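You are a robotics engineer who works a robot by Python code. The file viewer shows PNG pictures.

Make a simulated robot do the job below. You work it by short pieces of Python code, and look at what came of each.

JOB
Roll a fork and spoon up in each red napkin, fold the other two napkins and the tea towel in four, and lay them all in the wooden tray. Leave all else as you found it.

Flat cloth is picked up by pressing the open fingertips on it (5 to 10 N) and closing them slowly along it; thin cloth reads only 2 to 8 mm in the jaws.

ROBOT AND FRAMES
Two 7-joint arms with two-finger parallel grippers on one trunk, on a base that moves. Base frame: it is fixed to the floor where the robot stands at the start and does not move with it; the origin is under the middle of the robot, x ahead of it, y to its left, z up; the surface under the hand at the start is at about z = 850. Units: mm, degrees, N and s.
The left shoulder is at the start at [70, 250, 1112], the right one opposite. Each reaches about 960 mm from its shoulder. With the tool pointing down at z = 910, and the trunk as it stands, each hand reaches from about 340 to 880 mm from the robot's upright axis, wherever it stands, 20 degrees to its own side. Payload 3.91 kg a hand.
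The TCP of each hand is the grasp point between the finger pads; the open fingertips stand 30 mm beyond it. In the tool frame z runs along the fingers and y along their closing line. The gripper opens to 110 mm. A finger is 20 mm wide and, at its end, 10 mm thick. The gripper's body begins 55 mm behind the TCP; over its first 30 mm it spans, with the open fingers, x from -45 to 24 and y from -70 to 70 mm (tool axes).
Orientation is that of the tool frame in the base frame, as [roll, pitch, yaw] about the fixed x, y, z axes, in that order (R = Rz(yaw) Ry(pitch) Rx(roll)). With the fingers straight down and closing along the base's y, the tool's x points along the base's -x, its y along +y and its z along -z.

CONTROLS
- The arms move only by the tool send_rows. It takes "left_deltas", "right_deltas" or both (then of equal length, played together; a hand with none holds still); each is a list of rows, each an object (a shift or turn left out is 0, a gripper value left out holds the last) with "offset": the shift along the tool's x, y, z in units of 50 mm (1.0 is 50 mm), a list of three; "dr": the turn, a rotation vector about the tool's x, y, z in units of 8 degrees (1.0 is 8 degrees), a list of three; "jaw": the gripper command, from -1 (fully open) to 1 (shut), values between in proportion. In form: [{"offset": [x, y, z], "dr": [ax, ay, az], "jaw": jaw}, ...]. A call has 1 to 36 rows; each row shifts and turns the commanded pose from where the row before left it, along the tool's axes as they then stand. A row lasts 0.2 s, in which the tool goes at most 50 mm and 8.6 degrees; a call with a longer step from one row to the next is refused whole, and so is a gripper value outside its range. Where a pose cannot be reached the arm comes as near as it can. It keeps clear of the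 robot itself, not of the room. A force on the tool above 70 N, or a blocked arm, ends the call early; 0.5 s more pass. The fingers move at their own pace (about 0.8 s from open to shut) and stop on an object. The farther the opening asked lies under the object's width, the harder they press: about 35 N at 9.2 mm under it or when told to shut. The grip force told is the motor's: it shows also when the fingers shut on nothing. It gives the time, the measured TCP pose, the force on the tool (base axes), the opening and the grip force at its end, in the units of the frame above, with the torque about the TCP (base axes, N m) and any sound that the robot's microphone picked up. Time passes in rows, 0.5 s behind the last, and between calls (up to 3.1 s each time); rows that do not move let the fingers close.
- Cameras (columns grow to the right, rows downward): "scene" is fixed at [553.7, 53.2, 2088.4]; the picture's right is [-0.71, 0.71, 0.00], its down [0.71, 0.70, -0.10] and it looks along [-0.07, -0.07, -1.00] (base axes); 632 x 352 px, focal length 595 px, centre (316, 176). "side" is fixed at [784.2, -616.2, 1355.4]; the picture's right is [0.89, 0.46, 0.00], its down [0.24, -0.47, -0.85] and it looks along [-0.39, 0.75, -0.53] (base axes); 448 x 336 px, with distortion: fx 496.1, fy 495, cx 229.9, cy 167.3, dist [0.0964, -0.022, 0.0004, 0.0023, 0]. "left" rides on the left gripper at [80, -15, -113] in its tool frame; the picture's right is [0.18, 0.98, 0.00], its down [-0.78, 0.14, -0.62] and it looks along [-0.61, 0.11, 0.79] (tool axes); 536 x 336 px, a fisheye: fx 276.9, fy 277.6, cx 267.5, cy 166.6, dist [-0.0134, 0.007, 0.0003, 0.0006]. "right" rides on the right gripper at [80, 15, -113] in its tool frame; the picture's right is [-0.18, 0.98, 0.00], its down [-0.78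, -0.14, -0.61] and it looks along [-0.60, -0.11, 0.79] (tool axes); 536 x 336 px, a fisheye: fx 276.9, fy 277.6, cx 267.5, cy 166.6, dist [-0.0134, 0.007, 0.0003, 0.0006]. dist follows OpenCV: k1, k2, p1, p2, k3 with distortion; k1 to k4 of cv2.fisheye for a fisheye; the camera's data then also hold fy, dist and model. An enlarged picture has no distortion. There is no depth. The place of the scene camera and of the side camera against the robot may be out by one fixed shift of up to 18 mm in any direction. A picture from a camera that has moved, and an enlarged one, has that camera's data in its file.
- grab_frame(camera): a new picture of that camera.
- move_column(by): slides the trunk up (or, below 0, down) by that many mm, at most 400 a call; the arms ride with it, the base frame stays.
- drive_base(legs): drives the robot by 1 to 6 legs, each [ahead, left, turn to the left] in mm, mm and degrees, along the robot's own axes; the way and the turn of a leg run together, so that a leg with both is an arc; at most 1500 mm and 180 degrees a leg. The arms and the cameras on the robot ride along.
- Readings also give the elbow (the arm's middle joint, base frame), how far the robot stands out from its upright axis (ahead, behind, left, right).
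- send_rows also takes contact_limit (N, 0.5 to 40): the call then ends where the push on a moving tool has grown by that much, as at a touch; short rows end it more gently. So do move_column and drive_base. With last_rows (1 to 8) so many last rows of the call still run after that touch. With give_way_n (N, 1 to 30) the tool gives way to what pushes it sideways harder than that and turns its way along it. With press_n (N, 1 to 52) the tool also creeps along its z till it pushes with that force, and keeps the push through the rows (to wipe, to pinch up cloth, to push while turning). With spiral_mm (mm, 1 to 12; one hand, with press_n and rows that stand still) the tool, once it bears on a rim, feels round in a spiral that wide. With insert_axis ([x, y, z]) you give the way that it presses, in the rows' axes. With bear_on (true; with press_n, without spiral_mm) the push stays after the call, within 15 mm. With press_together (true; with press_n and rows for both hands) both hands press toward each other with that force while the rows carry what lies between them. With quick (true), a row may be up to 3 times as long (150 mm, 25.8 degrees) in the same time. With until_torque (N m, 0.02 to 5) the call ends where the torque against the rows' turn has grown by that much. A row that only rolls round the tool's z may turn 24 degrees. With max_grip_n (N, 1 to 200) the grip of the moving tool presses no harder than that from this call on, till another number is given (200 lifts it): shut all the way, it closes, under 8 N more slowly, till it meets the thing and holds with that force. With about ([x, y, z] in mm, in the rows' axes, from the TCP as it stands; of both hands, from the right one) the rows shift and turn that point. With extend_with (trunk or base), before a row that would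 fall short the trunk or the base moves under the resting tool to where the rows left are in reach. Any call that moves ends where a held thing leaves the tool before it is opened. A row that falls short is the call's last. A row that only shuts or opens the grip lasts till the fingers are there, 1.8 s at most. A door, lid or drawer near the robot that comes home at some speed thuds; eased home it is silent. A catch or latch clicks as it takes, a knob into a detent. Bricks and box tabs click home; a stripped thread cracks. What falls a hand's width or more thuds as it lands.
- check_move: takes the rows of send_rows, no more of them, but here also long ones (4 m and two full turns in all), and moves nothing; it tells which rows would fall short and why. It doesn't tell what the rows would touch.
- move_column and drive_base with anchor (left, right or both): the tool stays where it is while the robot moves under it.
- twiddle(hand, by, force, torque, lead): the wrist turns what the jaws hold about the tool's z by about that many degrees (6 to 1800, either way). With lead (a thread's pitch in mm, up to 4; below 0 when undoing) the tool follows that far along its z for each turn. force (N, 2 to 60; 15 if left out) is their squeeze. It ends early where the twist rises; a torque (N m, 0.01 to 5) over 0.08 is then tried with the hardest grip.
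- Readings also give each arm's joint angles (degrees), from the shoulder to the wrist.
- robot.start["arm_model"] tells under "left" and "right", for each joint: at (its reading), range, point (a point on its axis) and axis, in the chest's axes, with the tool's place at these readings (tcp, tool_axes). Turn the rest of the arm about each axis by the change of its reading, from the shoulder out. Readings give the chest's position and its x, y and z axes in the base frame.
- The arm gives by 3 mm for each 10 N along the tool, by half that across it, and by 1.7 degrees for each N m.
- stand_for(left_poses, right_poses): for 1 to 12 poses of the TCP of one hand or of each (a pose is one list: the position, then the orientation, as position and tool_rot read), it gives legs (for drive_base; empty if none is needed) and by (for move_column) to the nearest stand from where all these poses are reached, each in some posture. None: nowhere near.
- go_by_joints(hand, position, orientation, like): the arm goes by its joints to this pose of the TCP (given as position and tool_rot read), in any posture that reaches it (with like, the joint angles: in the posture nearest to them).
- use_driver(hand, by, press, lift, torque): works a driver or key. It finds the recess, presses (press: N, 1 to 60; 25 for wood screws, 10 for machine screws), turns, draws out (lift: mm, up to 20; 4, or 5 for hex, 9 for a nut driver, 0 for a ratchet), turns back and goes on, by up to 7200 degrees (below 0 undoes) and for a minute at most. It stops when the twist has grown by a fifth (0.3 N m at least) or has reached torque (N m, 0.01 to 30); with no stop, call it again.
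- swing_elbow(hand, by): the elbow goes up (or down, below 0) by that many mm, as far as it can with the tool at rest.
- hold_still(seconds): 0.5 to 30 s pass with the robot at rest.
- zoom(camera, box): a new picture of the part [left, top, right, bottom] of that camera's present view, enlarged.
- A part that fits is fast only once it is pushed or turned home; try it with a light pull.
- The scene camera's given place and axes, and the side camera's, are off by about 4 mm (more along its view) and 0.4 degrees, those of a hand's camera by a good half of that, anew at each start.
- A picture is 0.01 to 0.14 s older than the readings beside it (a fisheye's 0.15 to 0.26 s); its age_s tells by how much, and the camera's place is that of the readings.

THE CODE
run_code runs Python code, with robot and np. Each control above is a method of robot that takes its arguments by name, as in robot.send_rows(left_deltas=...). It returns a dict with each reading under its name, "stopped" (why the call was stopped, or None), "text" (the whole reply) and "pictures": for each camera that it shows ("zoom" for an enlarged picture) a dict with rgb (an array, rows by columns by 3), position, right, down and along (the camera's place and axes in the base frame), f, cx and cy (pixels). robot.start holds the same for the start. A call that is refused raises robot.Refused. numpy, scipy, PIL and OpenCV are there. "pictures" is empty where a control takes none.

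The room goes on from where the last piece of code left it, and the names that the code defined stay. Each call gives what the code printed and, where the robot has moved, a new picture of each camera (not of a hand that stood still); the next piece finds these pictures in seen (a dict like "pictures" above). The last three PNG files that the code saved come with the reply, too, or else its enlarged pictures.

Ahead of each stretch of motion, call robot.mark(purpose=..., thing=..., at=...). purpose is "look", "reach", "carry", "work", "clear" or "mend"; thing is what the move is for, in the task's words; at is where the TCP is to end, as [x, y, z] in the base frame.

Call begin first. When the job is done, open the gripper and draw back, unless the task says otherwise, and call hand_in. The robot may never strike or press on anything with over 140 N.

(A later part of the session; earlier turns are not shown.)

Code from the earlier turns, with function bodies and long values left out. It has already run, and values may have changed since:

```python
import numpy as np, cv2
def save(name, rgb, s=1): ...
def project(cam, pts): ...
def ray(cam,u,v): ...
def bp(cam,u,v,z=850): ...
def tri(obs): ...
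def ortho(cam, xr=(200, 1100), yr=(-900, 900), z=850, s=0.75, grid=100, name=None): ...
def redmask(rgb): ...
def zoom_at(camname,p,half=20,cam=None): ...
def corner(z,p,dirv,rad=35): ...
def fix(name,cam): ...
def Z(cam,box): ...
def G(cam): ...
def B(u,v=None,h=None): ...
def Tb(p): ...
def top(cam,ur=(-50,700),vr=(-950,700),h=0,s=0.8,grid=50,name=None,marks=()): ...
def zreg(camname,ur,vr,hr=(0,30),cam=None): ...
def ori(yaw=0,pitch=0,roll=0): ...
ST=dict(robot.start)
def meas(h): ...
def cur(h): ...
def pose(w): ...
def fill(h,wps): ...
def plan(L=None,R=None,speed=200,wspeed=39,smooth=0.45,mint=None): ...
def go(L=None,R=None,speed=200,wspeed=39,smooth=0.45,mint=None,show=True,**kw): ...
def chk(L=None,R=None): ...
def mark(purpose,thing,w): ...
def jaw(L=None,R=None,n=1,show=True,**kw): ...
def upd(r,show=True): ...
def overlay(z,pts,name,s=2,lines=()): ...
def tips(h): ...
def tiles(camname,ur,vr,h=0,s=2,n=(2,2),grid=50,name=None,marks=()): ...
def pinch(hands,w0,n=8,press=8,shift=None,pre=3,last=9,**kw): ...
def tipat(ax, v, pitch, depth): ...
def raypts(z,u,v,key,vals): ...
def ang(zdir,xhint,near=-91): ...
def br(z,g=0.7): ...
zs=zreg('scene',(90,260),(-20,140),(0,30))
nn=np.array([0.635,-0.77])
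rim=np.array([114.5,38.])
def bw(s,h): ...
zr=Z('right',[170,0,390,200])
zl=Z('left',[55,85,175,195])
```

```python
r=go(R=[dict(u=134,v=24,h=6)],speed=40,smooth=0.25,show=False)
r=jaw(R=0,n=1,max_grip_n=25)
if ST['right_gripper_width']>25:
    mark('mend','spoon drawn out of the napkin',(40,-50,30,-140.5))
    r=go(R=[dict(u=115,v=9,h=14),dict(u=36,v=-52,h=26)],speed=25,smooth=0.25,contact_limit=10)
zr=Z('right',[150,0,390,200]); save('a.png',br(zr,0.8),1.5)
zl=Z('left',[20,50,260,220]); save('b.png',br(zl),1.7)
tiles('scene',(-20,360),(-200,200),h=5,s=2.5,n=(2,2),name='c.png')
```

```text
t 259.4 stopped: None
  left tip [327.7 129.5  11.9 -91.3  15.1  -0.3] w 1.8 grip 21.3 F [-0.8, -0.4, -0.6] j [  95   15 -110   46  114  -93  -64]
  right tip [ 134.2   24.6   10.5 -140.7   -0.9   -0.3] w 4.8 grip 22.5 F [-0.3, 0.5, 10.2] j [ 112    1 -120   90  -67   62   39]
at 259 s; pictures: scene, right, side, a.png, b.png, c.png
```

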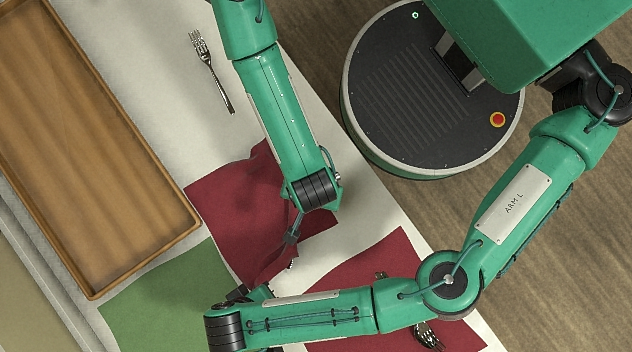

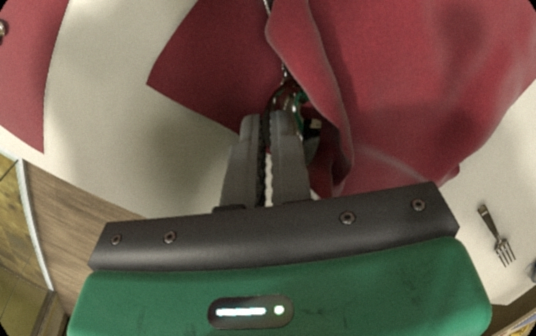

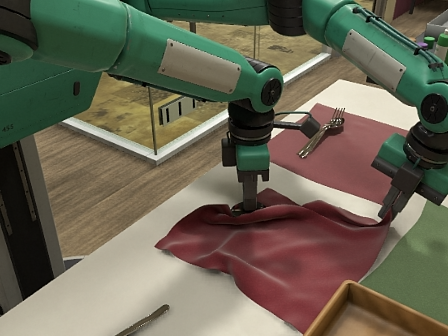

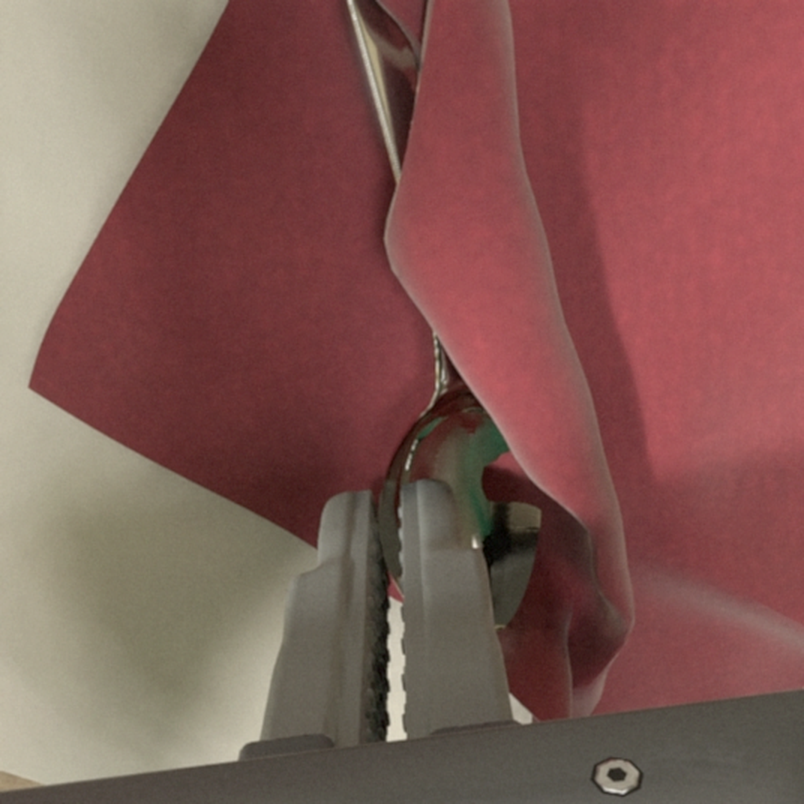

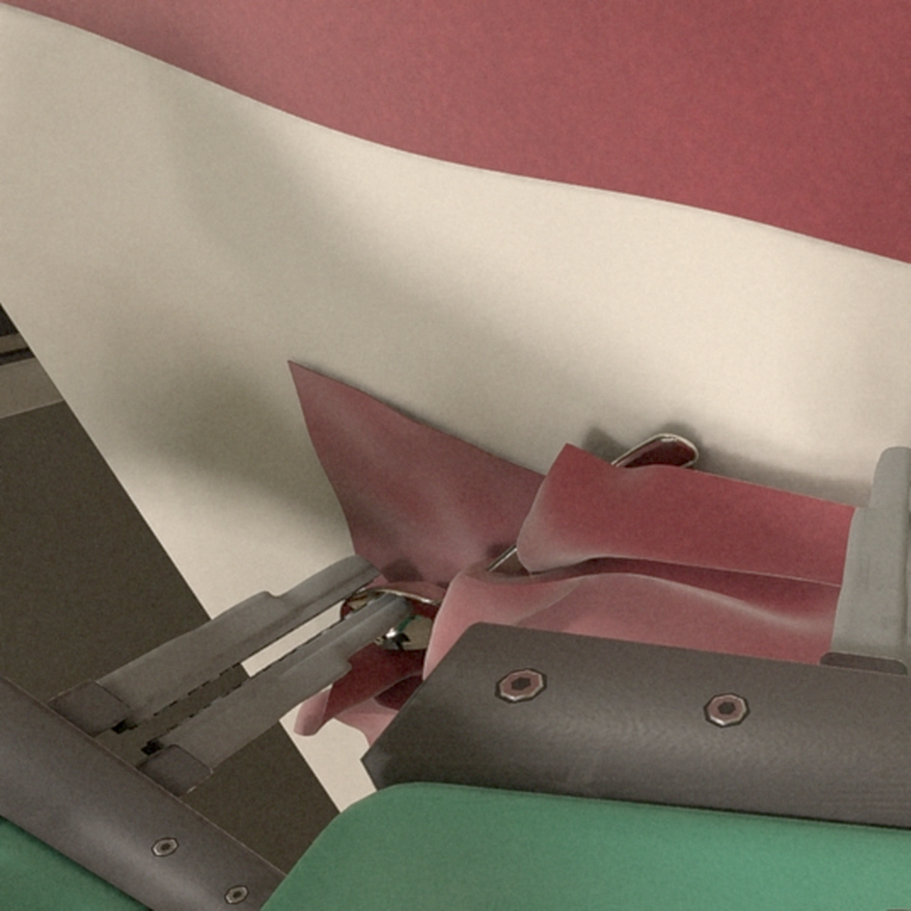

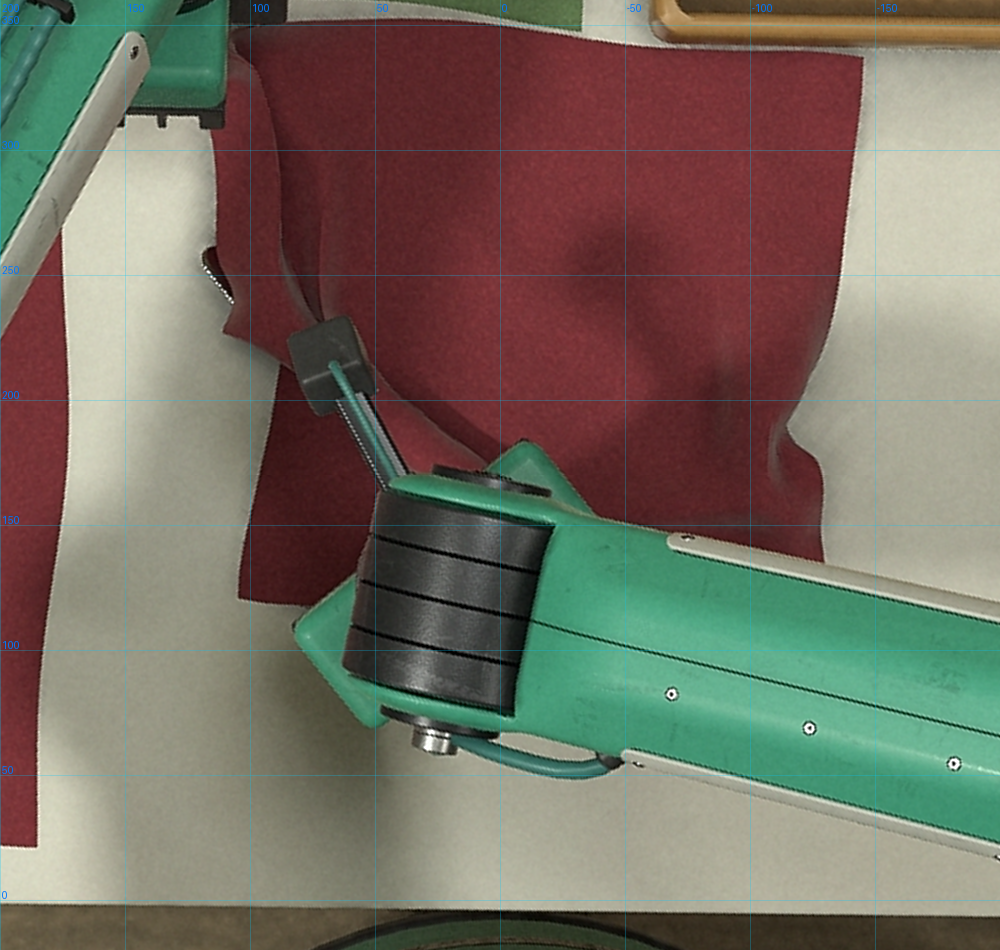

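```python
mark('mend','spoon drawn out of the napkin',(40,-50,30,-140.5))
r=go(R=[dict(u=128,v=20,h=20,pitch=0,roll=0)],speed=30,smooth=0.25)
if not r['stopped']:
    r=go(R=[dict(u=36,v=-52,h=30)],speed=25,smooth=0.25,contact_limit=10)
zr=Z('right',[150,0,390,200]); save('a.png',br(zr,0.8),1.5)
zl=Z('left',[20,50,260,220]); save('b.png',br(zl),1.7)
tiles('scene',(-20,360),(-200,200),h=5,s=2.5,n=(2,2),name='c.png')
```

```text
rows 4
t 260.7 stopped: None
  left tip [327.9 129.5  12.1 -91.3  15.   -0.3] w 1.8 grip 21.2 F [-0.9, -0.5, -0.1] j [  95   15 -110   46  114  -93  -64]
  right tip [ 127.2   19.6   16.3 -140.7    0.5    0.2] w 2.3 grip 19.9 F [-0.3, 0.8, 2.9] j [ 112    2 -120   92  -65   62   38]
rows 25
t 266.1 stopped: None
  left tip [328.  129.3  12.  -91.3  15.1  -0.3] w 1.8 grip 21.1 F [-0.7, -0.2, -0.3] j [  95   15 -110   46  114  -93  -64]
  right tip [  36.6  -52.5   29.7 -140.6    0.6    0.3] w 2.3 grip 19.5 F [-0.5, 0.1, -0.2] j [ 120   11 -122  115  -70   57   50]
at 266 s; pictures: scene, right, side, a.png, b.png, c.png
```

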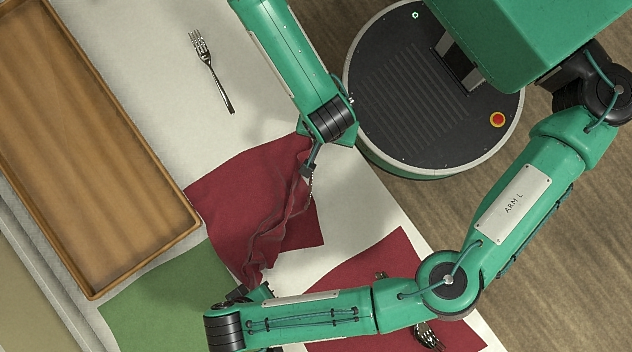

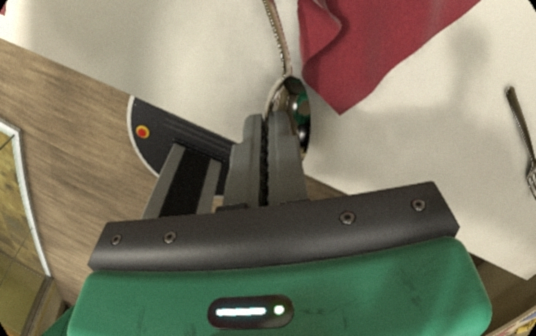

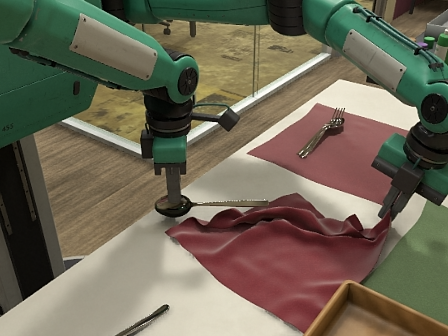

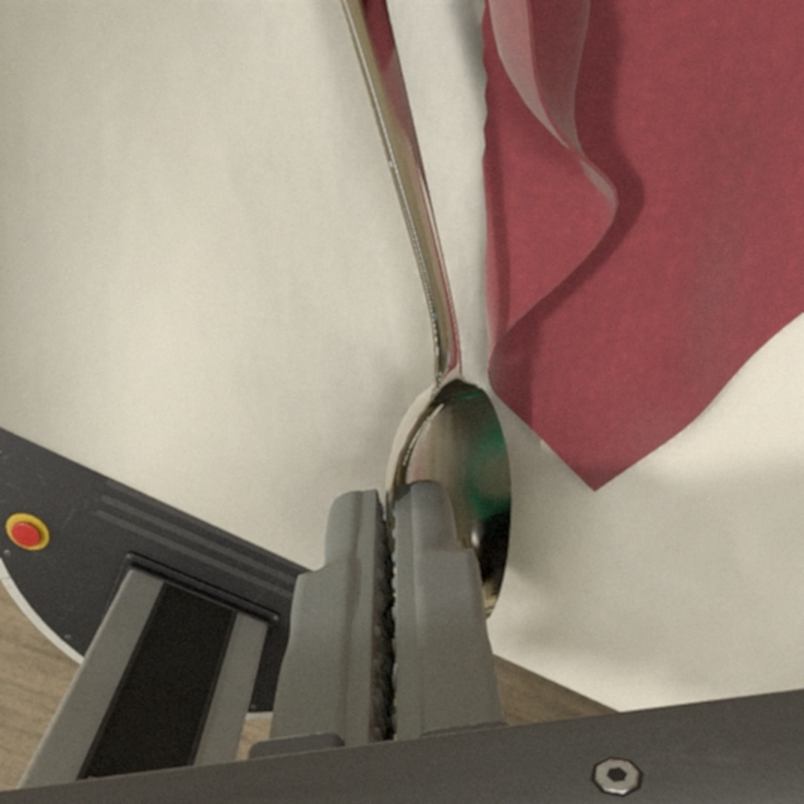

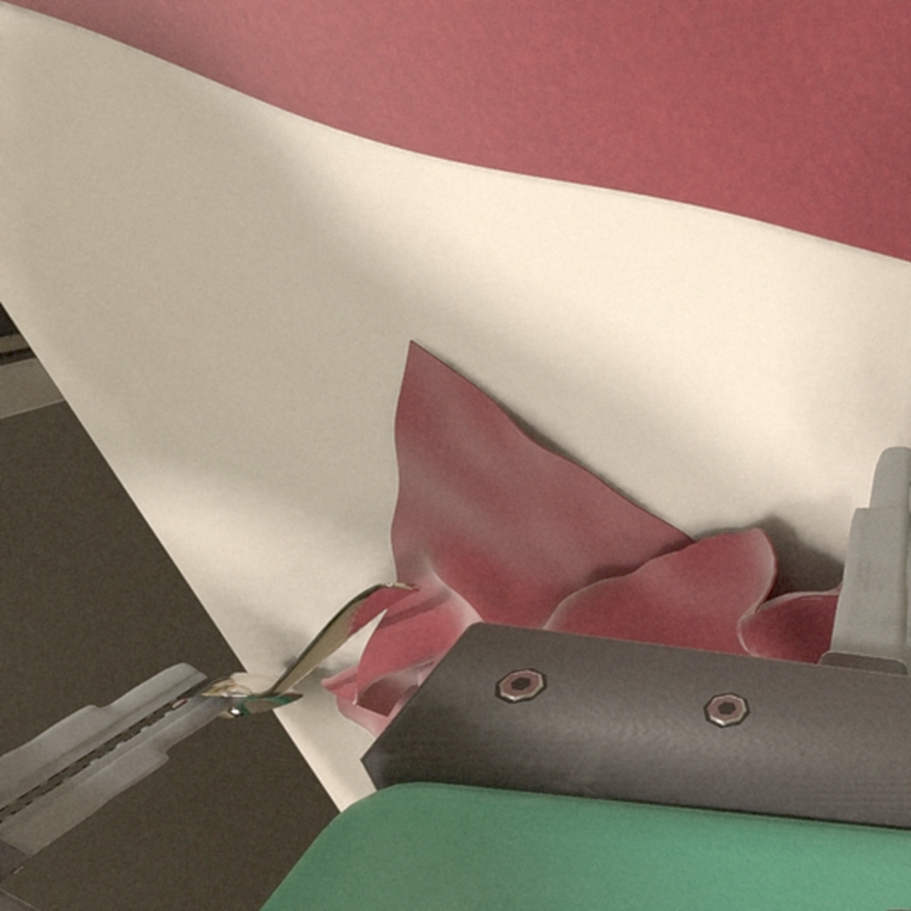

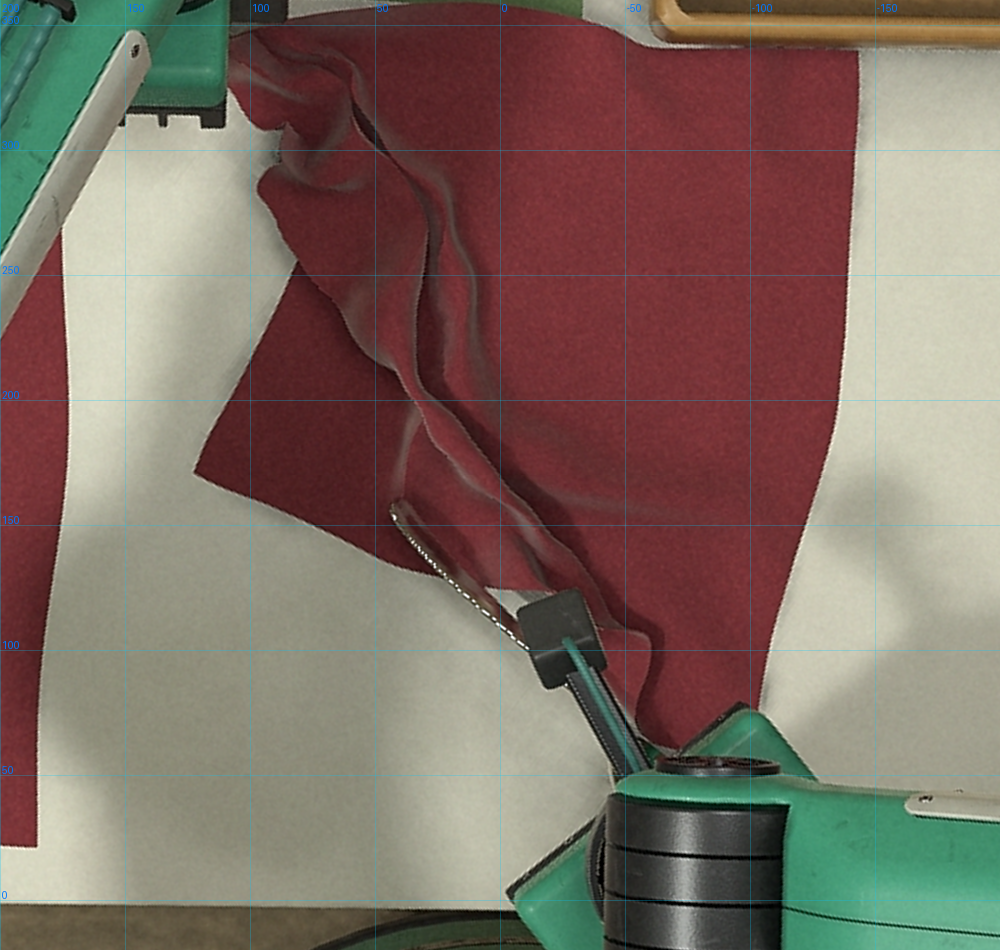

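```python
mark('mend','spoon set down',(215,-365,24,-91))
r=go(R=[dict(u=50,v=-90,h=70),dict(u=215,v=-365,h=55,yaw=-91,pitch=0,roll=0),dict(h=34)],speed=[120,180,70],show=False)
r=upd(robot.send_rows(right_deltas=[{'offset':[0,0,4/50]}]*5,contact_limit=1.5))
zr=Z('right',[150,0,390,200]); save('a.png',br(zr,0.8),1.3)
zd=zreg('side',(160,270),(-400,-180),(0,60)); save('b.png',zd['rgb'],1.6)
```

```text
t 272.2 stopped: stopped in row 5 (right hand): the force on the tool changed by as much as was asked; the commanded pose now lies on the row's line, as far along as the tool got
  left tip [328.1 128.2  12.2 -91.3  15.1  -0.2] w 1.8 grip 20.9 F [-0.6, -0.2, -0.3] j [  95   15 -110   46  114  -93  -64]
  right tip [ 215.5 -364.9   15.7  -91.    -0.3   -0. ] w 2.3 grip 20.0 F [-1.0, 0.0, 0.8] j [ 110   47 -123   95  -78   71  -47]
   ["stopped in row 5 (right hand): the force on the tool changed by as much as was asked; the commanded pose now lies on the row's line, as far along as the tool got"]
at 272 s; pictures: scene, right, side, a.png, b.png
```

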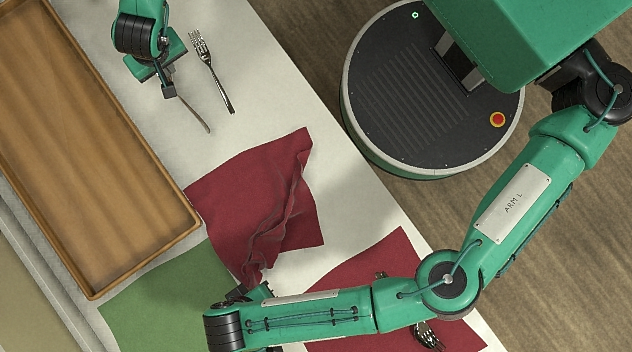

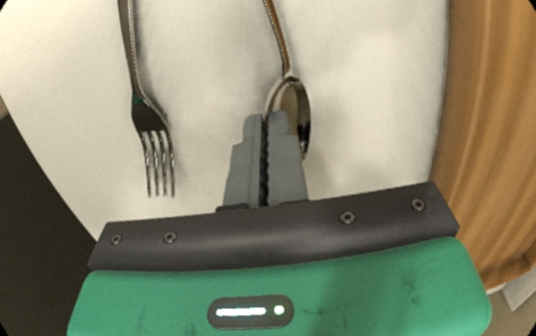

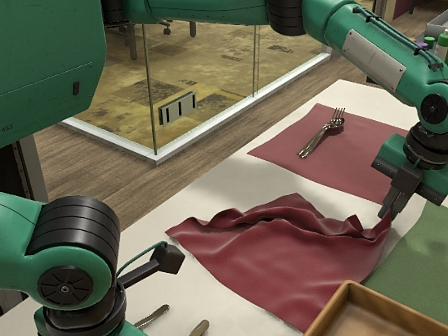

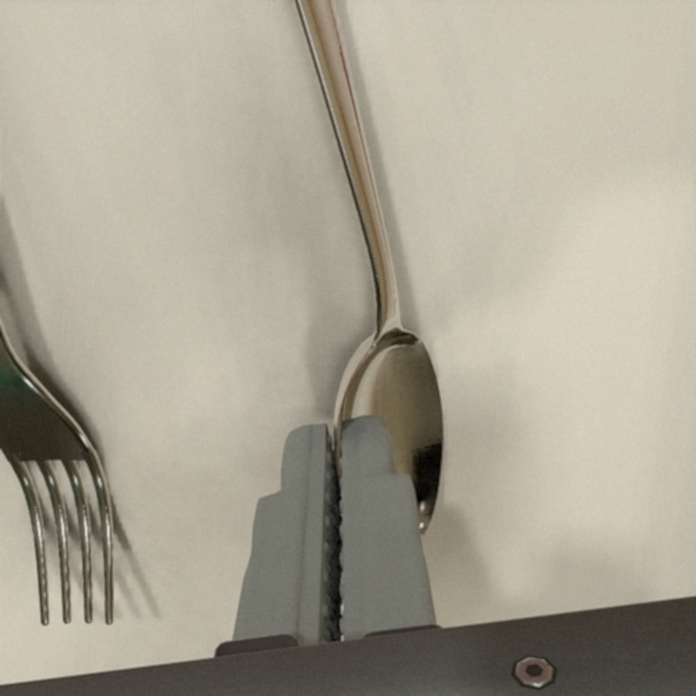

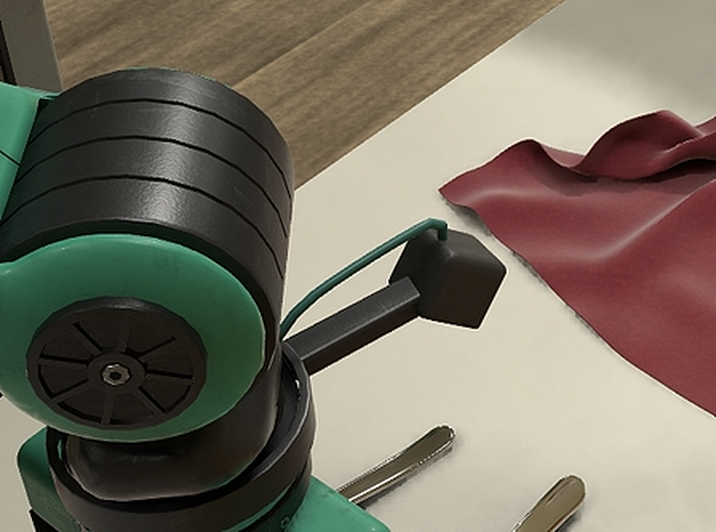

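```python
import inspect
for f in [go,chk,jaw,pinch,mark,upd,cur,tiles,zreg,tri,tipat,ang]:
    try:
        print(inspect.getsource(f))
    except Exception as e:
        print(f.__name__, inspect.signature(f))
print(cur('L') if 'L' in str(ST.keys()) else ST.keys())
a=G('scene'); b=G('side')
save('scene',a['rgb'],2); save('side',b['rgb'],2)
```

```text
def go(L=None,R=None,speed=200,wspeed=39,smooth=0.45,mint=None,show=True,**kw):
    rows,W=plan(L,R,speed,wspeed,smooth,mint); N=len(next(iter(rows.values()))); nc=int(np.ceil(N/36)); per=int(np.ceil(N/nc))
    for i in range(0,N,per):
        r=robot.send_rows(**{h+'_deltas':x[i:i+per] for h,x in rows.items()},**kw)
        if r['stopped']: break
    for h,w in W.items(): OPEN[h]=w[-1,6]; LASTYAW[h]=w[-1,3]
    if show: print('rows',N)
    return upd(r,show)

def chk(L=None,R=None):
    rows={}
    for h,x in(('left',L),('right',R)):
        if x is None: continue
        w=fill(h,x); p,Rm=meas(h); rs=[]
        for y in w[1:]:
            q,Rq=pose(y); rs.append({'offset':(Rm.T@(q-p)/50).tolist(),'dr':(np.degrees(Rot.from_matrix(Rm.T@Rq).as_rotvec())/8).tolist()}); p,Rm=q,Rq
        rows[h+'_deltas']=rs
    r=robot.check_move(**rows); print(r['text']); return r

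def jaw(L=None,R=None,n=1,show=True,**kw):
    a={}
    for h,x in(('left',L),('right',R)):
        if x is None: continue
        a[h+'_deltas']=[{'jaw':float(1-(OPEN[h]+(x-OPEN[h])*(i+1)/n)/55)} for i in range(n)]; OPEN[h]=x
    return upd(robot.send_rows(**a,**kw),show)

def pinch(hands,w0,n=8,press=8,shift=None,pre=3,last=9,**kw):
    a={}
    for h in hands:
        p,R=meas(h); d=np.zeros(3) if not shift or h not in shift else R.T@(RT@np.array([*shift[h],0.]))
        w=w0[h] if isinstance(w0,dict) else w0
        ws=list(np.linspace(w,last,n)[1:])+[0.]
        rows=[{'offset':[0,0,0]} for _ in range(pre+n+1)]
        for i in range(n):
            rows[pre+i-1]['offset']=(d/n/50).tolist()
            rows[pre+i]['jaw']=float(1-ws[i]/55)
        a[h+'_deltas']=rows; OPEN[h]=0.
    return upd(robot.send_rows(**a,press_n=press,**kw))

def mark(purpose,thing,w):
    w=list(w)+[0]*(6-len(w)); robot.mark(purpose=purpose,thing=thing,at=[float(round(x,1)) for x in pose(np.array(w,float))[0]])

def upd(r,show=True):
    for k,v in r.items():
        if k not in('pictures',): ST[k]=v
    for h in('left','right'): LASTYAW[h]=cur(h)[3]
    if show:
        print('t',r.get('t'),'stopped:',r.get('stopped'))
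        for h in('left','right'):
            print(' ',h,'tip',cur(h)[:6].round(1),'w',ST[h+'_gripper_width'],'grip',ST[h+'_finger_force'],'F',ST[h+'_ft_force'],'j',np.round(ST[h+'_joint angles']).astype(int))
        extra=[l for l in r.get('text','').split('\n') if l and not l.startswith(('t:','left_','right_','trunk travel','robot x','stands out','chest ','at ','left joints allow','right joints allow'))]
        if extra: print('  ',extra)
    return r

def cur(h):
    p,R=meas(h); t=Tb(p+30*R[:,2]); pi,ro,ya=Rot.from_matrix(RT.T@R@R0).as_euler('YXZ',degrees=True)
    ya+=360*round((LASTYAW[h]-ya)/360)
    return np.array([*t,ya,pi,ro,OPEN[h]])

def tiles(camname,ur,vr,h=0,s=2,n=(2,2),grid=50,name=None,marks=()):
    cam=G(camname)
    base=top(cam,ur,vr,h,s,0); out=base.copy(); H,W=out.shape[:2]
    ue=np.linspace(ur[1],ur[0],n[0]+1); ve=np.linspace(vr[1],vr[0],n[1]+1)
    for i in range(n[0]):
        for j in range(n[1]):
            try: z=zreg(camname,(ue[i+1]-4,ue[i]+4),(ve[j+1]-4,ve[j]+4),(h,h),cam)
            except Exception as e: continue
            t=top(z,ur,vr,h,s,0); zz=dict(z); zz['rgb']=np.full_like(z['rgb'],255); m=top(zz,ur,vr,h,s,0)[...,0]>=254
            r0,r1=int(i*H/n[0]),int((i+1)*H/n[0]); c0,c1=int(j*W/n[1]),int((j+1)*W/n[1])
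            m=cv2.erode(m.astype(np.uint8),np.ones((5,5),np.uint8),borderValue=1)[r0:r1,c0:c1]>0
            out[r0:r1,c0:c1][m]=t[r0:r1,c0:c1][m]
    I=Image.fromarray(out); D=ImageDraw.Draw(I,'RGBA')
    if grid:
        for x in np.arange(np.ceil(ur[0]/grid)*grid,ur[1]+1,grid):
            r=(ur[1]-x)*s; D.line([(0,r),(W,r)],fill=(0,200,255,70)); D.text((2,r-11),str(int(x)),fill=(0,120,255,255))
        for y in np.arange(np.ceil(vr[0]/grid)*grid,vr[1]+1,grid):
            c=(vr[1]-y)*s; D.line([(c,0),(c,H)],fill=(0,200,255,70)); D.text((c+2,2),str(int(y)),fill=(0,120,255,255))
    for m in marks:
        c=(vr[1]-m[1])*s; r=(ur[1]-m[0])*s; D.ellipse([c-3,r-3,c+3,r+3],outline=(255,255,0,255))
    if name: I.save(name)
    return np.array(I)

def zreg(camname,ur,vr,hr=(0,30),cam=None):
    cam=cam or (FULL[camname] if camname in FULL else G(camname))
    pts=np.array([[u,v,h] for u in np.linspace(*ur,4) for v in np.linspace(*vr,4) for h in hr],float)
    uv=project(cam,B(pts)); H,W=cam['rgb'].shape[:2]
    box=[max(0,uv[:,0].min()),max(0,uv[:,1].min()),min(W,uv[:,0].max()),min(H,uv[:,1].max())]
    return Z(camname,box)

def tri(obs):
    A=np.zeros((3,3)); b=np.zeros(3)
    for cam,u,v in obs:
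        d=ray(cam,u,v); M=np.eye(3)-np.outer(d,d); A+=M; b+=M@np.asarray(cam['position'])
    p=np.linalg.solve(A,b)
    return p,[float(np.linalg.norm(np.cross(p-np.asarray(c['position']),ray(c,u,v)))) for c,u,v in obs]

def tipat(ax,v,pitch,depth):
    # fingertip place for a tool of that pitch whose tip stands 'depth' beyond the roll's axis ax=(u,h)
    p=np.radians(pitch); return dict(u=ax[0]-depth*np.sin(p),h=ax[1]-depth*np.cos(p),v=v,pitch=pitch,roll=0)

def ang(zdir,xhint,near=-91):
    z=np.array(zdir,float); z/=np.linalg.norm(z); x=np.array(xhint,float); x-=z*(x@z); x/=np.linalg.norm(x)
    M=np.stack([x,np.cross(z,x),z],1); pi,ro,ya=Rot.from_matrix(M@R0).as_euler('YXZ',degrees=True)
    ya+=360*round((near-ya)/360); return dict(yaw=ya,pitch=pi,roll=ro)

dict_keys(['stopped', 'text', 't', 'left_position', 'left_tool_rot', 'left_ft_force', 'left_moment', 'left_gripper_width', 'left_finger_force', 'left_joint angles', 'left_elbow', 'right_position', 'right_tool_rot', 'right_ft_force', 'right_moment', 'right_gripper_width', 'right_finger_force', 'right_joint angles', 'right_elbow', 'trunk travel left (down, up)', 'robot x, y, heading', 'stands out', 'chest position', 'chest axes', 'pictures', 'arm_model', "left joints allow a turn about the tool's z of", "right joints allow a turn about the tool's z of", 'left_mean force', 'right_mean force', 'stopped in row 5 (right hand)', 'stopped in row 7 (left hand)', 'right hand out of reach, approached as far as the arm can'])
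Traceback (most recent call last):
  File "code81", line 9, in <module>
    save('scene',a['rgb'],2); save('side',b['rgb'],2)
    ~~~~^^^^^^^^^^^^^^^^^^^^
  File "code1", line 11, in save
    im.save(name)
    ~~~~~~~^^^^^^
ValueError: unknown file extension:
at 272 s; pictures: none, as the robot has not moved
```

```python
print(cur('left'),cur('right'))
save('scene.png',a['rgb'],2); save('side.png',b['rgb'],2)
_=tiles('scene',(-20,450),(-480,520),0,1.4,(2,3),50,'map.png')
```

```text
[328.1 128.2  12.2 -91.3  15.1  -0.2   0. ] [ 215.5 -364.9   15.7  -91.    -0.3   -0.     0. ]
at 272 s; pictures: scene.png, side.png, map.png
```

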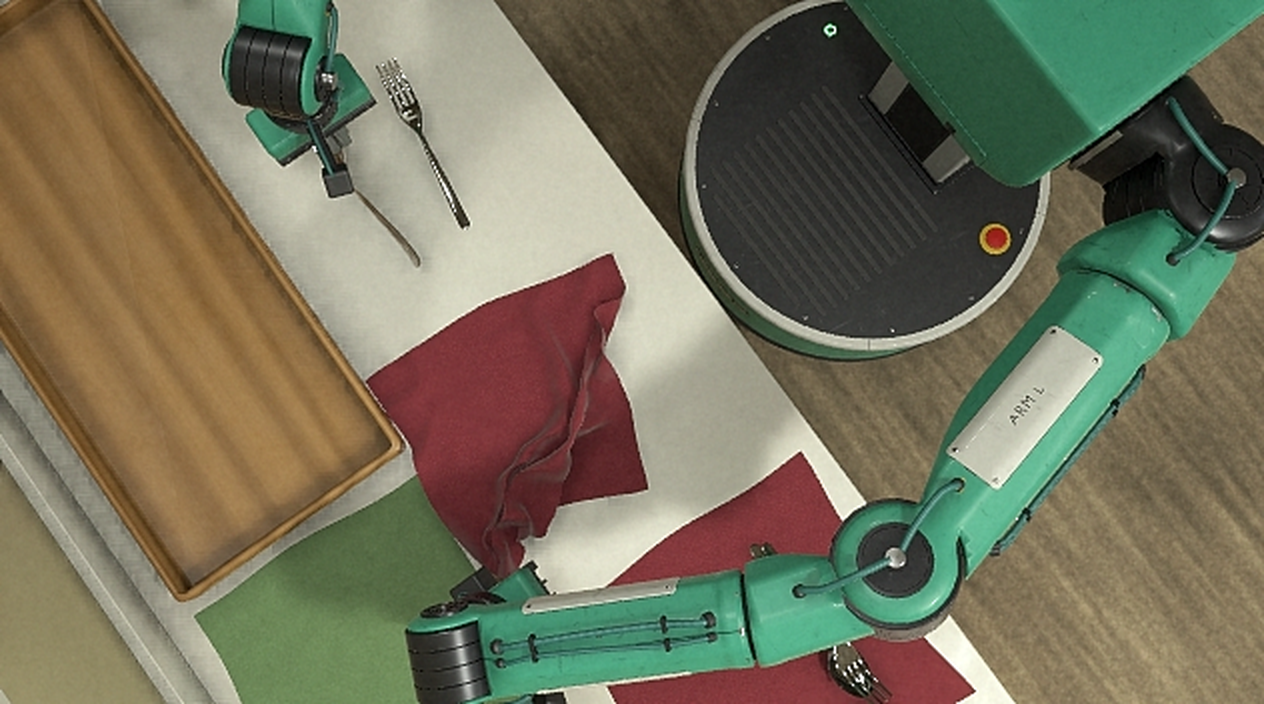

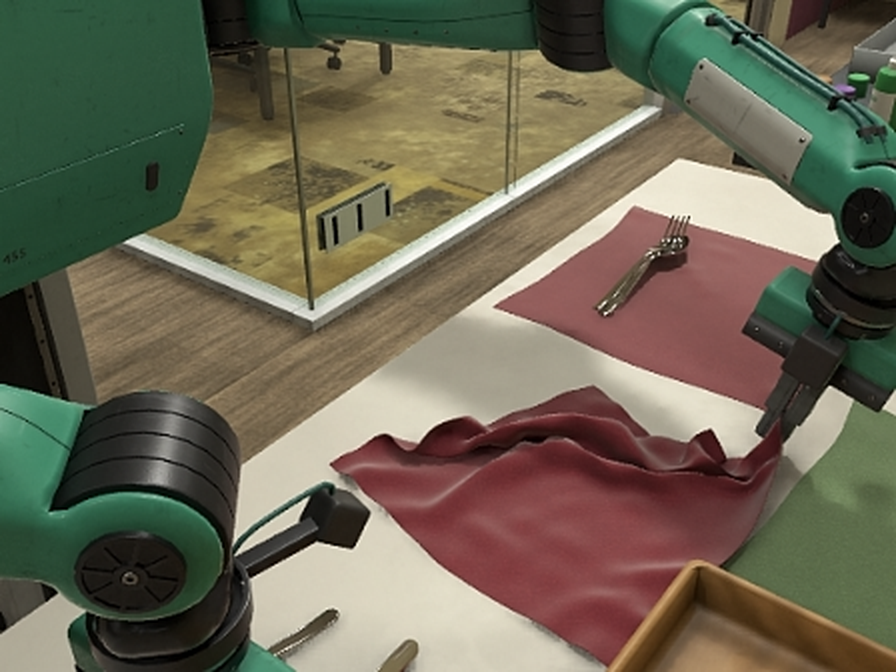

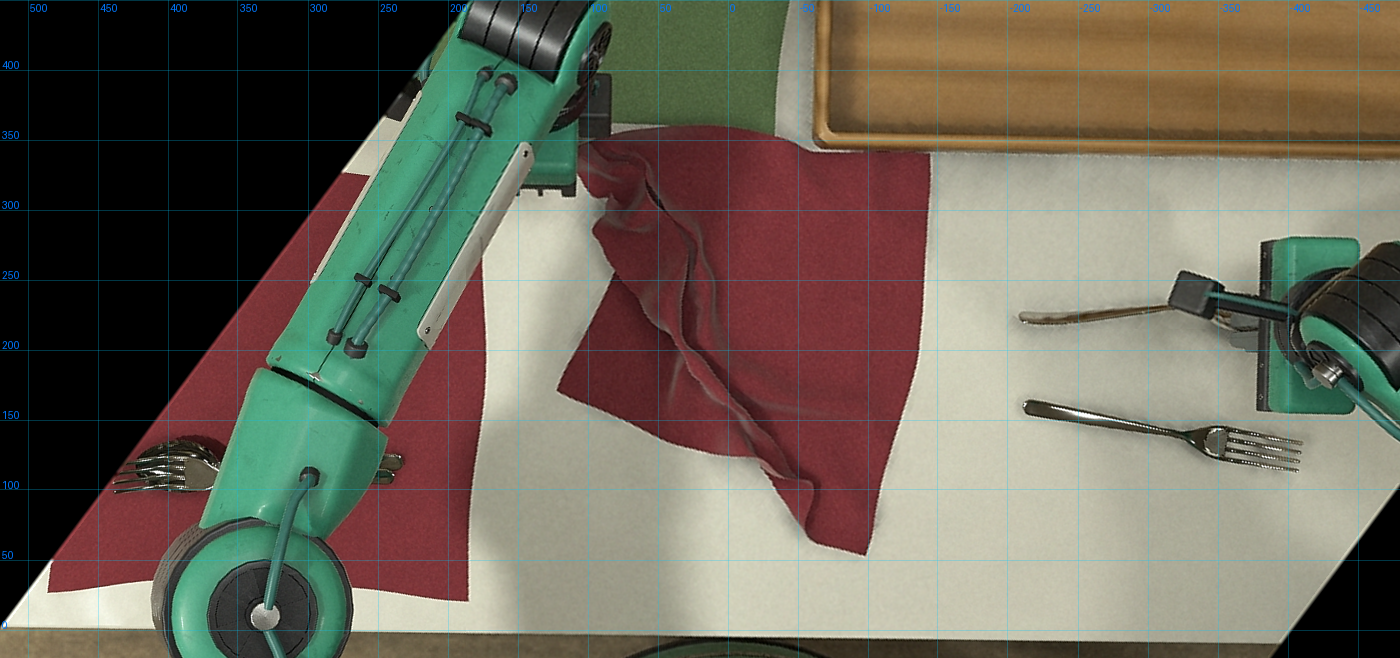

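```python
_=tiles('scene',(100,300),(-20,180),1,4,(2,2),25,'m1.png')
_=tiles('side',(100,300),(-20,180),1,4,(1,1),25,'m2.png')
chk(R=[dict(h=80),dict(u=190,v=60,h=80,yaw=-117),dict(v=91,h=30),dict(h=2)])
chk(L=[dict(u=330,v=135,h=120,yaw=-70,pitch=10),dict(u=300,v=115,h=320,yaw=0,pitch=0),dict(u=250,h=250),dict(u=35,h=15)],R=[dict(u=160,v=60,h=120,yaw=-90),dict(u=300,v=-110,h=320,yaw=0),dict(u=250,h=250),dict(u=35,h=15)])
```

```text
every row is in reach
every row is in reach
at 272 s; pictures: scene, side, m1.png, m2.png
```

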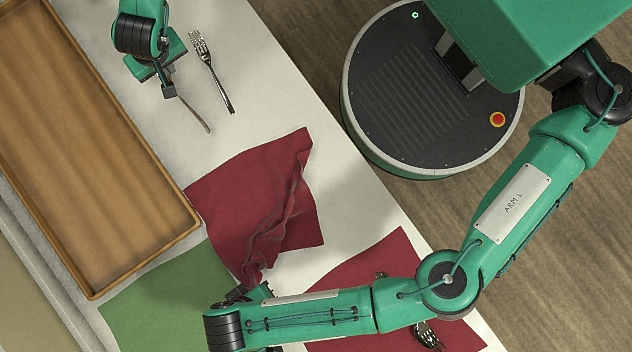

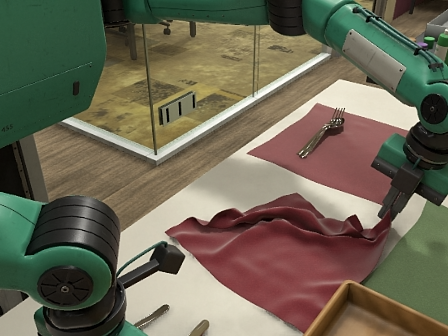

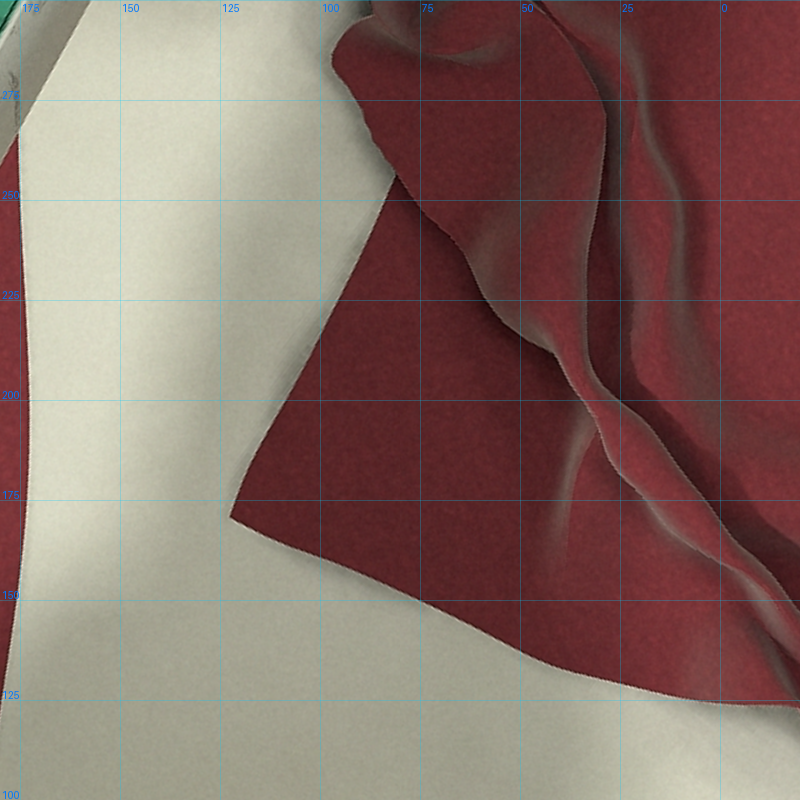

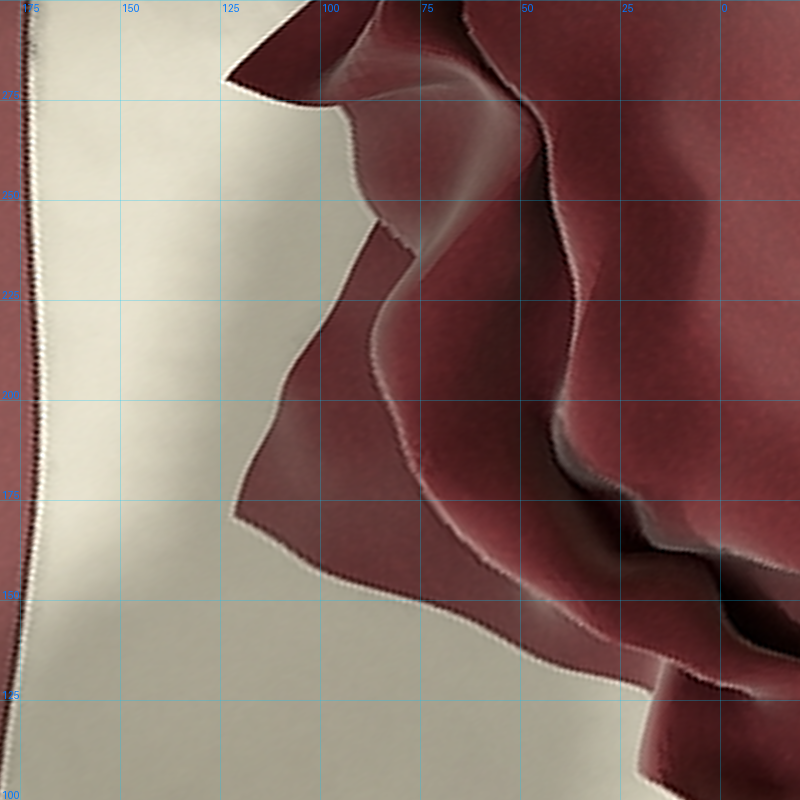

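```python
mark('clear','spoon',(215,-365,70,-91,0,0))
go(R=[dict(w=14),dict(h=45,w=26),dict(h=75,v=-330,w=40)],speed=[100,120,200],mint=[0.6,0.3,0.2],smooth=0.3)
mark('mend','right red napkin',(192,93,0,-117,0,0))
go(R=[dict(u=190,v=40,h=75,yaw=-113,w=53,pitch=0),dict(u=192,v=93,h=35,yaw=-117),dict(h=2)],speed=[230,160,70])
```

```text
rows 8
t 275.1 stopped: None
  left tip [328.1 128.3  12.2 -91.3  15.1  -0.2] w 1.8 grip 20.7 F [-0.4, -0.5, -0.6] j [  95   15 -110   46  114  -93  -64]
  right tip [ 215.2 -330.4   74.8  -91.     0.3   -0.1] w 40.3 grip 0.0 F [-0.6, -0.2, 0.0] j [ 114   44 -119   95  -74   77  -44]
rows 15
t 279.1 stopped: None
  left tip [328.1 129.7  11.9 -91.3  15.1  -0.3] w 1.8 grip 21.0 F [-0.8, -0.2, -0.4] j [  95   15 -110   46  114  -93  -64]
  right tip [ 193.1   92.8    2.8 -116.8   -0.2   -0.2] w 52.3 grip 0.1 F [-0.6, -0.1, 0.1] j [ 103   -8 -116   68  -67   70    6]
at 279 s; pictures: scene, right, side
```

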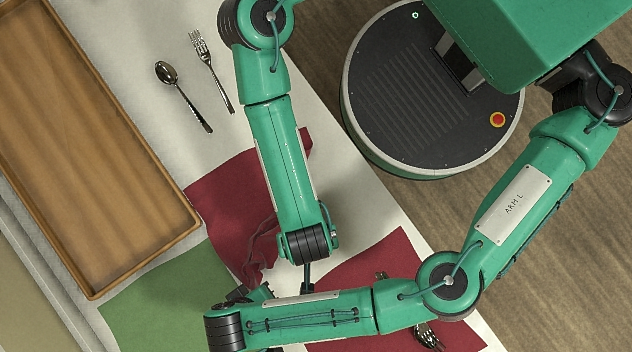

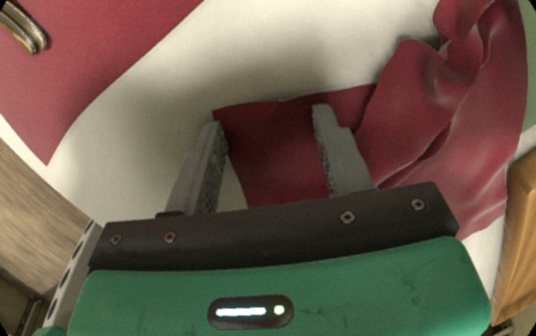

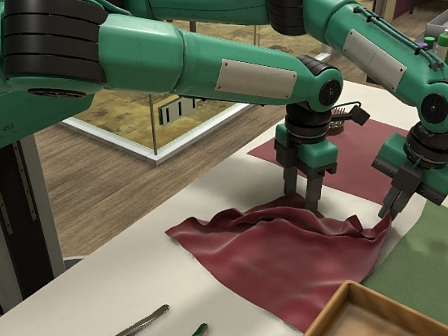

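```python
z=Z('right',(180,70,380,200))
overlay(z,tips('right'),'z.png',2)
_=top(z,(130,260),(30,160),0,5,25,'t.png',marks=tips('right'))
```

```text
at 279 s; pictures: z.png, t.png
```

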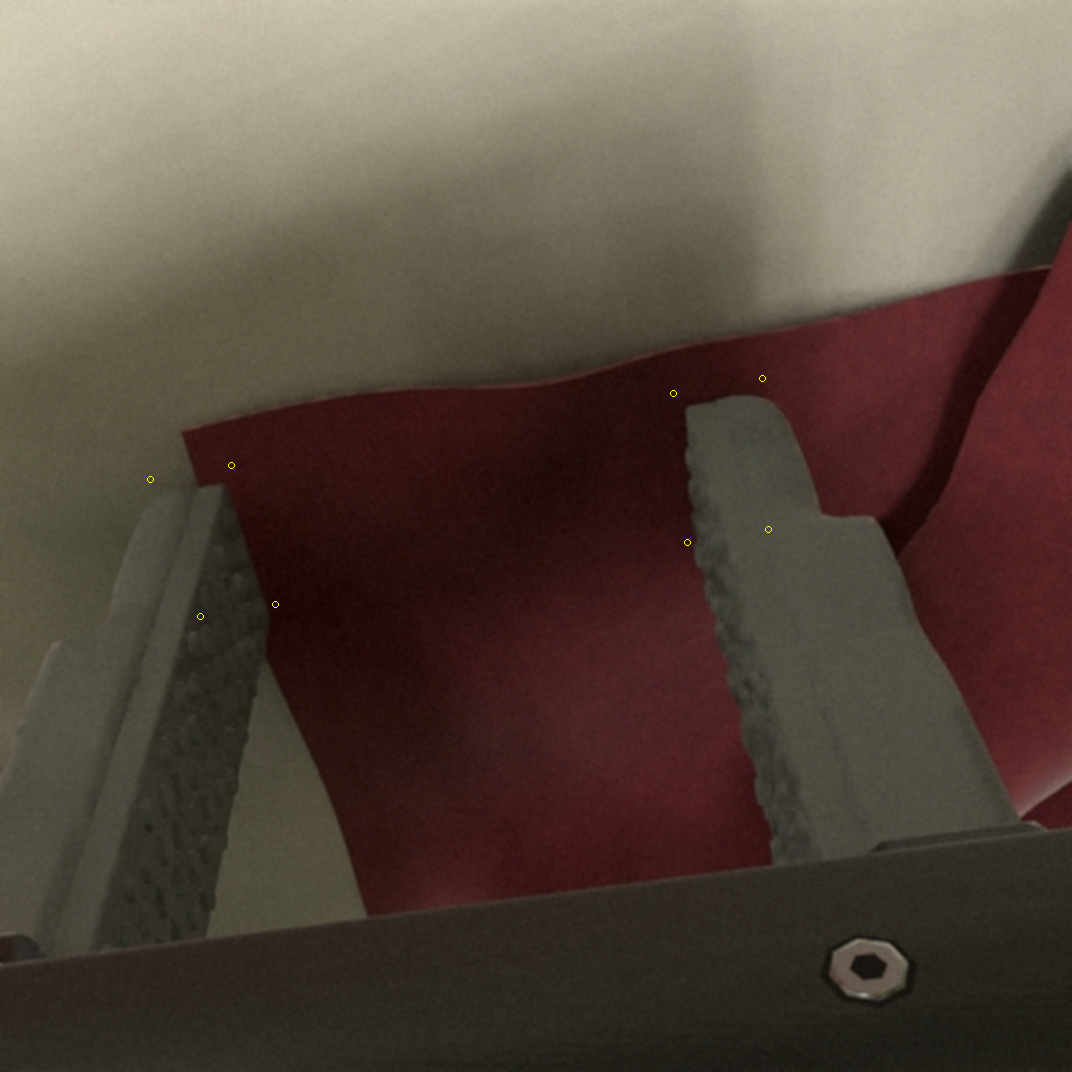

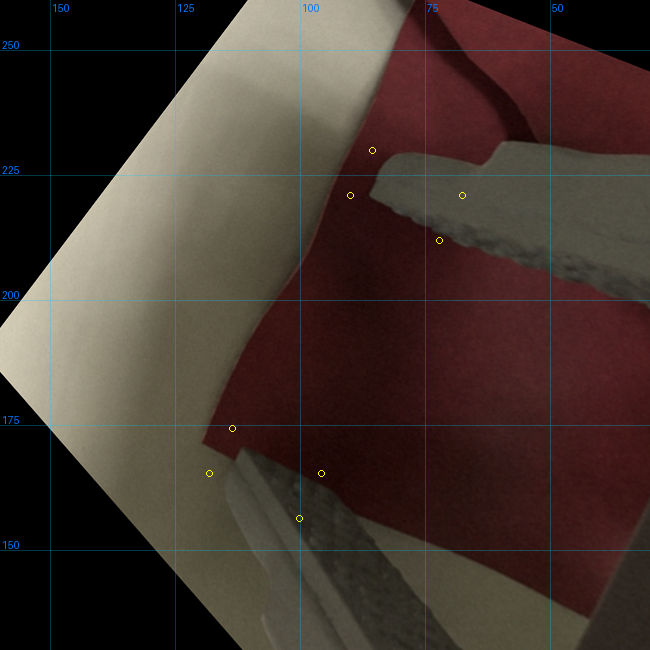

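```python
go(R=[dict(du=3,dv=-1.2,h=1)],speed=40,smooth=0.1,show=False)
pinch(['right'],52,n=9,press=8,pre=2,max_grip_n=25)
```

```text
t 288.5 stopped: None
  left tip [327.9 129.7  12.1 -91.3  15.1  -0.3] w 1.8 grip 21.4 F [-0.5, -0.2, -0.4] j [  95   15 -110   46  114  -93  -64]
  right tip [ 195.9   92.    -1.  -117.    -0.3    0.2] w 2.2 grip 21.5 F [-0.4, 0.4, 6.7] j [ 102   -8 -116   68  -67   70    6]
at 289 s; pictures: scene, right, side
```

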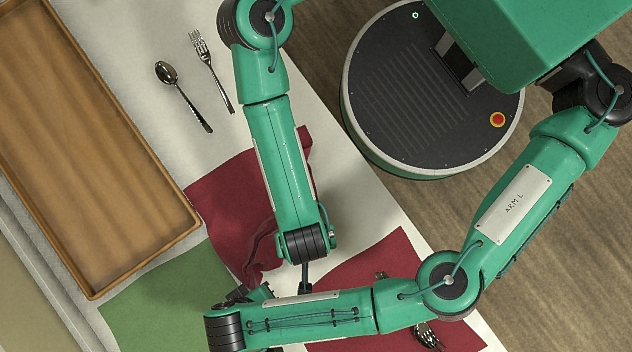

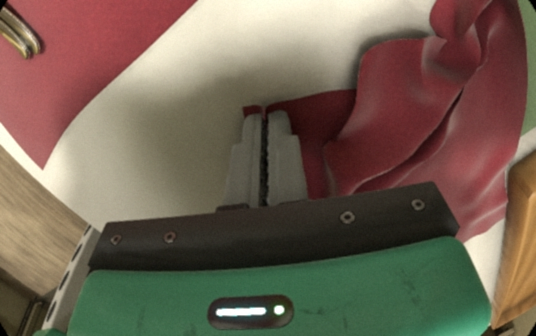

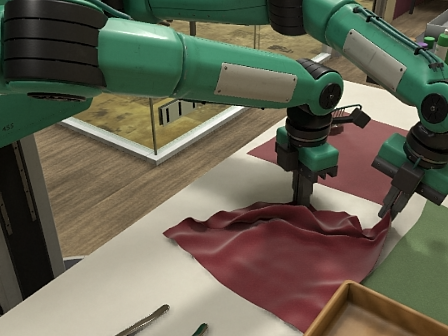

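```python
mark('mend','right red napkin',(295,-95,320,0,0,0))
go(L=[dict(u=325,v=130,h=110,yaw=-78,pitch=10),dict(u=312,v=125,h=240,yaw=-40,pitch=4),dict(u=295,v=122,h=320,yaw=0,pitch=0,roll=0)],
   R=[dict(u=172,v=60,h=110,yaw=-100),dict(u=215,v=-45,h=240,yaw=-50),dict(u=295,v=-95,h=320,yaw=0,pitch=0,roll=0)],speed=170)
z=zreg('side',(280,310),(-170,190),(0,340)); save('z.png',z['rgb'],1.5)
```

```text
rows 19
t 292.8 stopped: None
  left tip [294.3 119.7 320.9  -0.1   0.   -0.2] w 2.9 grip 21.8 F [-1.5, -4.5, 0.2] j [ 125   19 -113   58  123  -99   34]
  right tip [295.4 -92.3 317.9   0.1   0.1  -0. ] w 2.2 grip 21.6 F [0.7, 4.5, 0.0] j [ 116    6  -94   48  -70  106 -136]
at 294 s; pictures: scene, right, left, side, z.png
```

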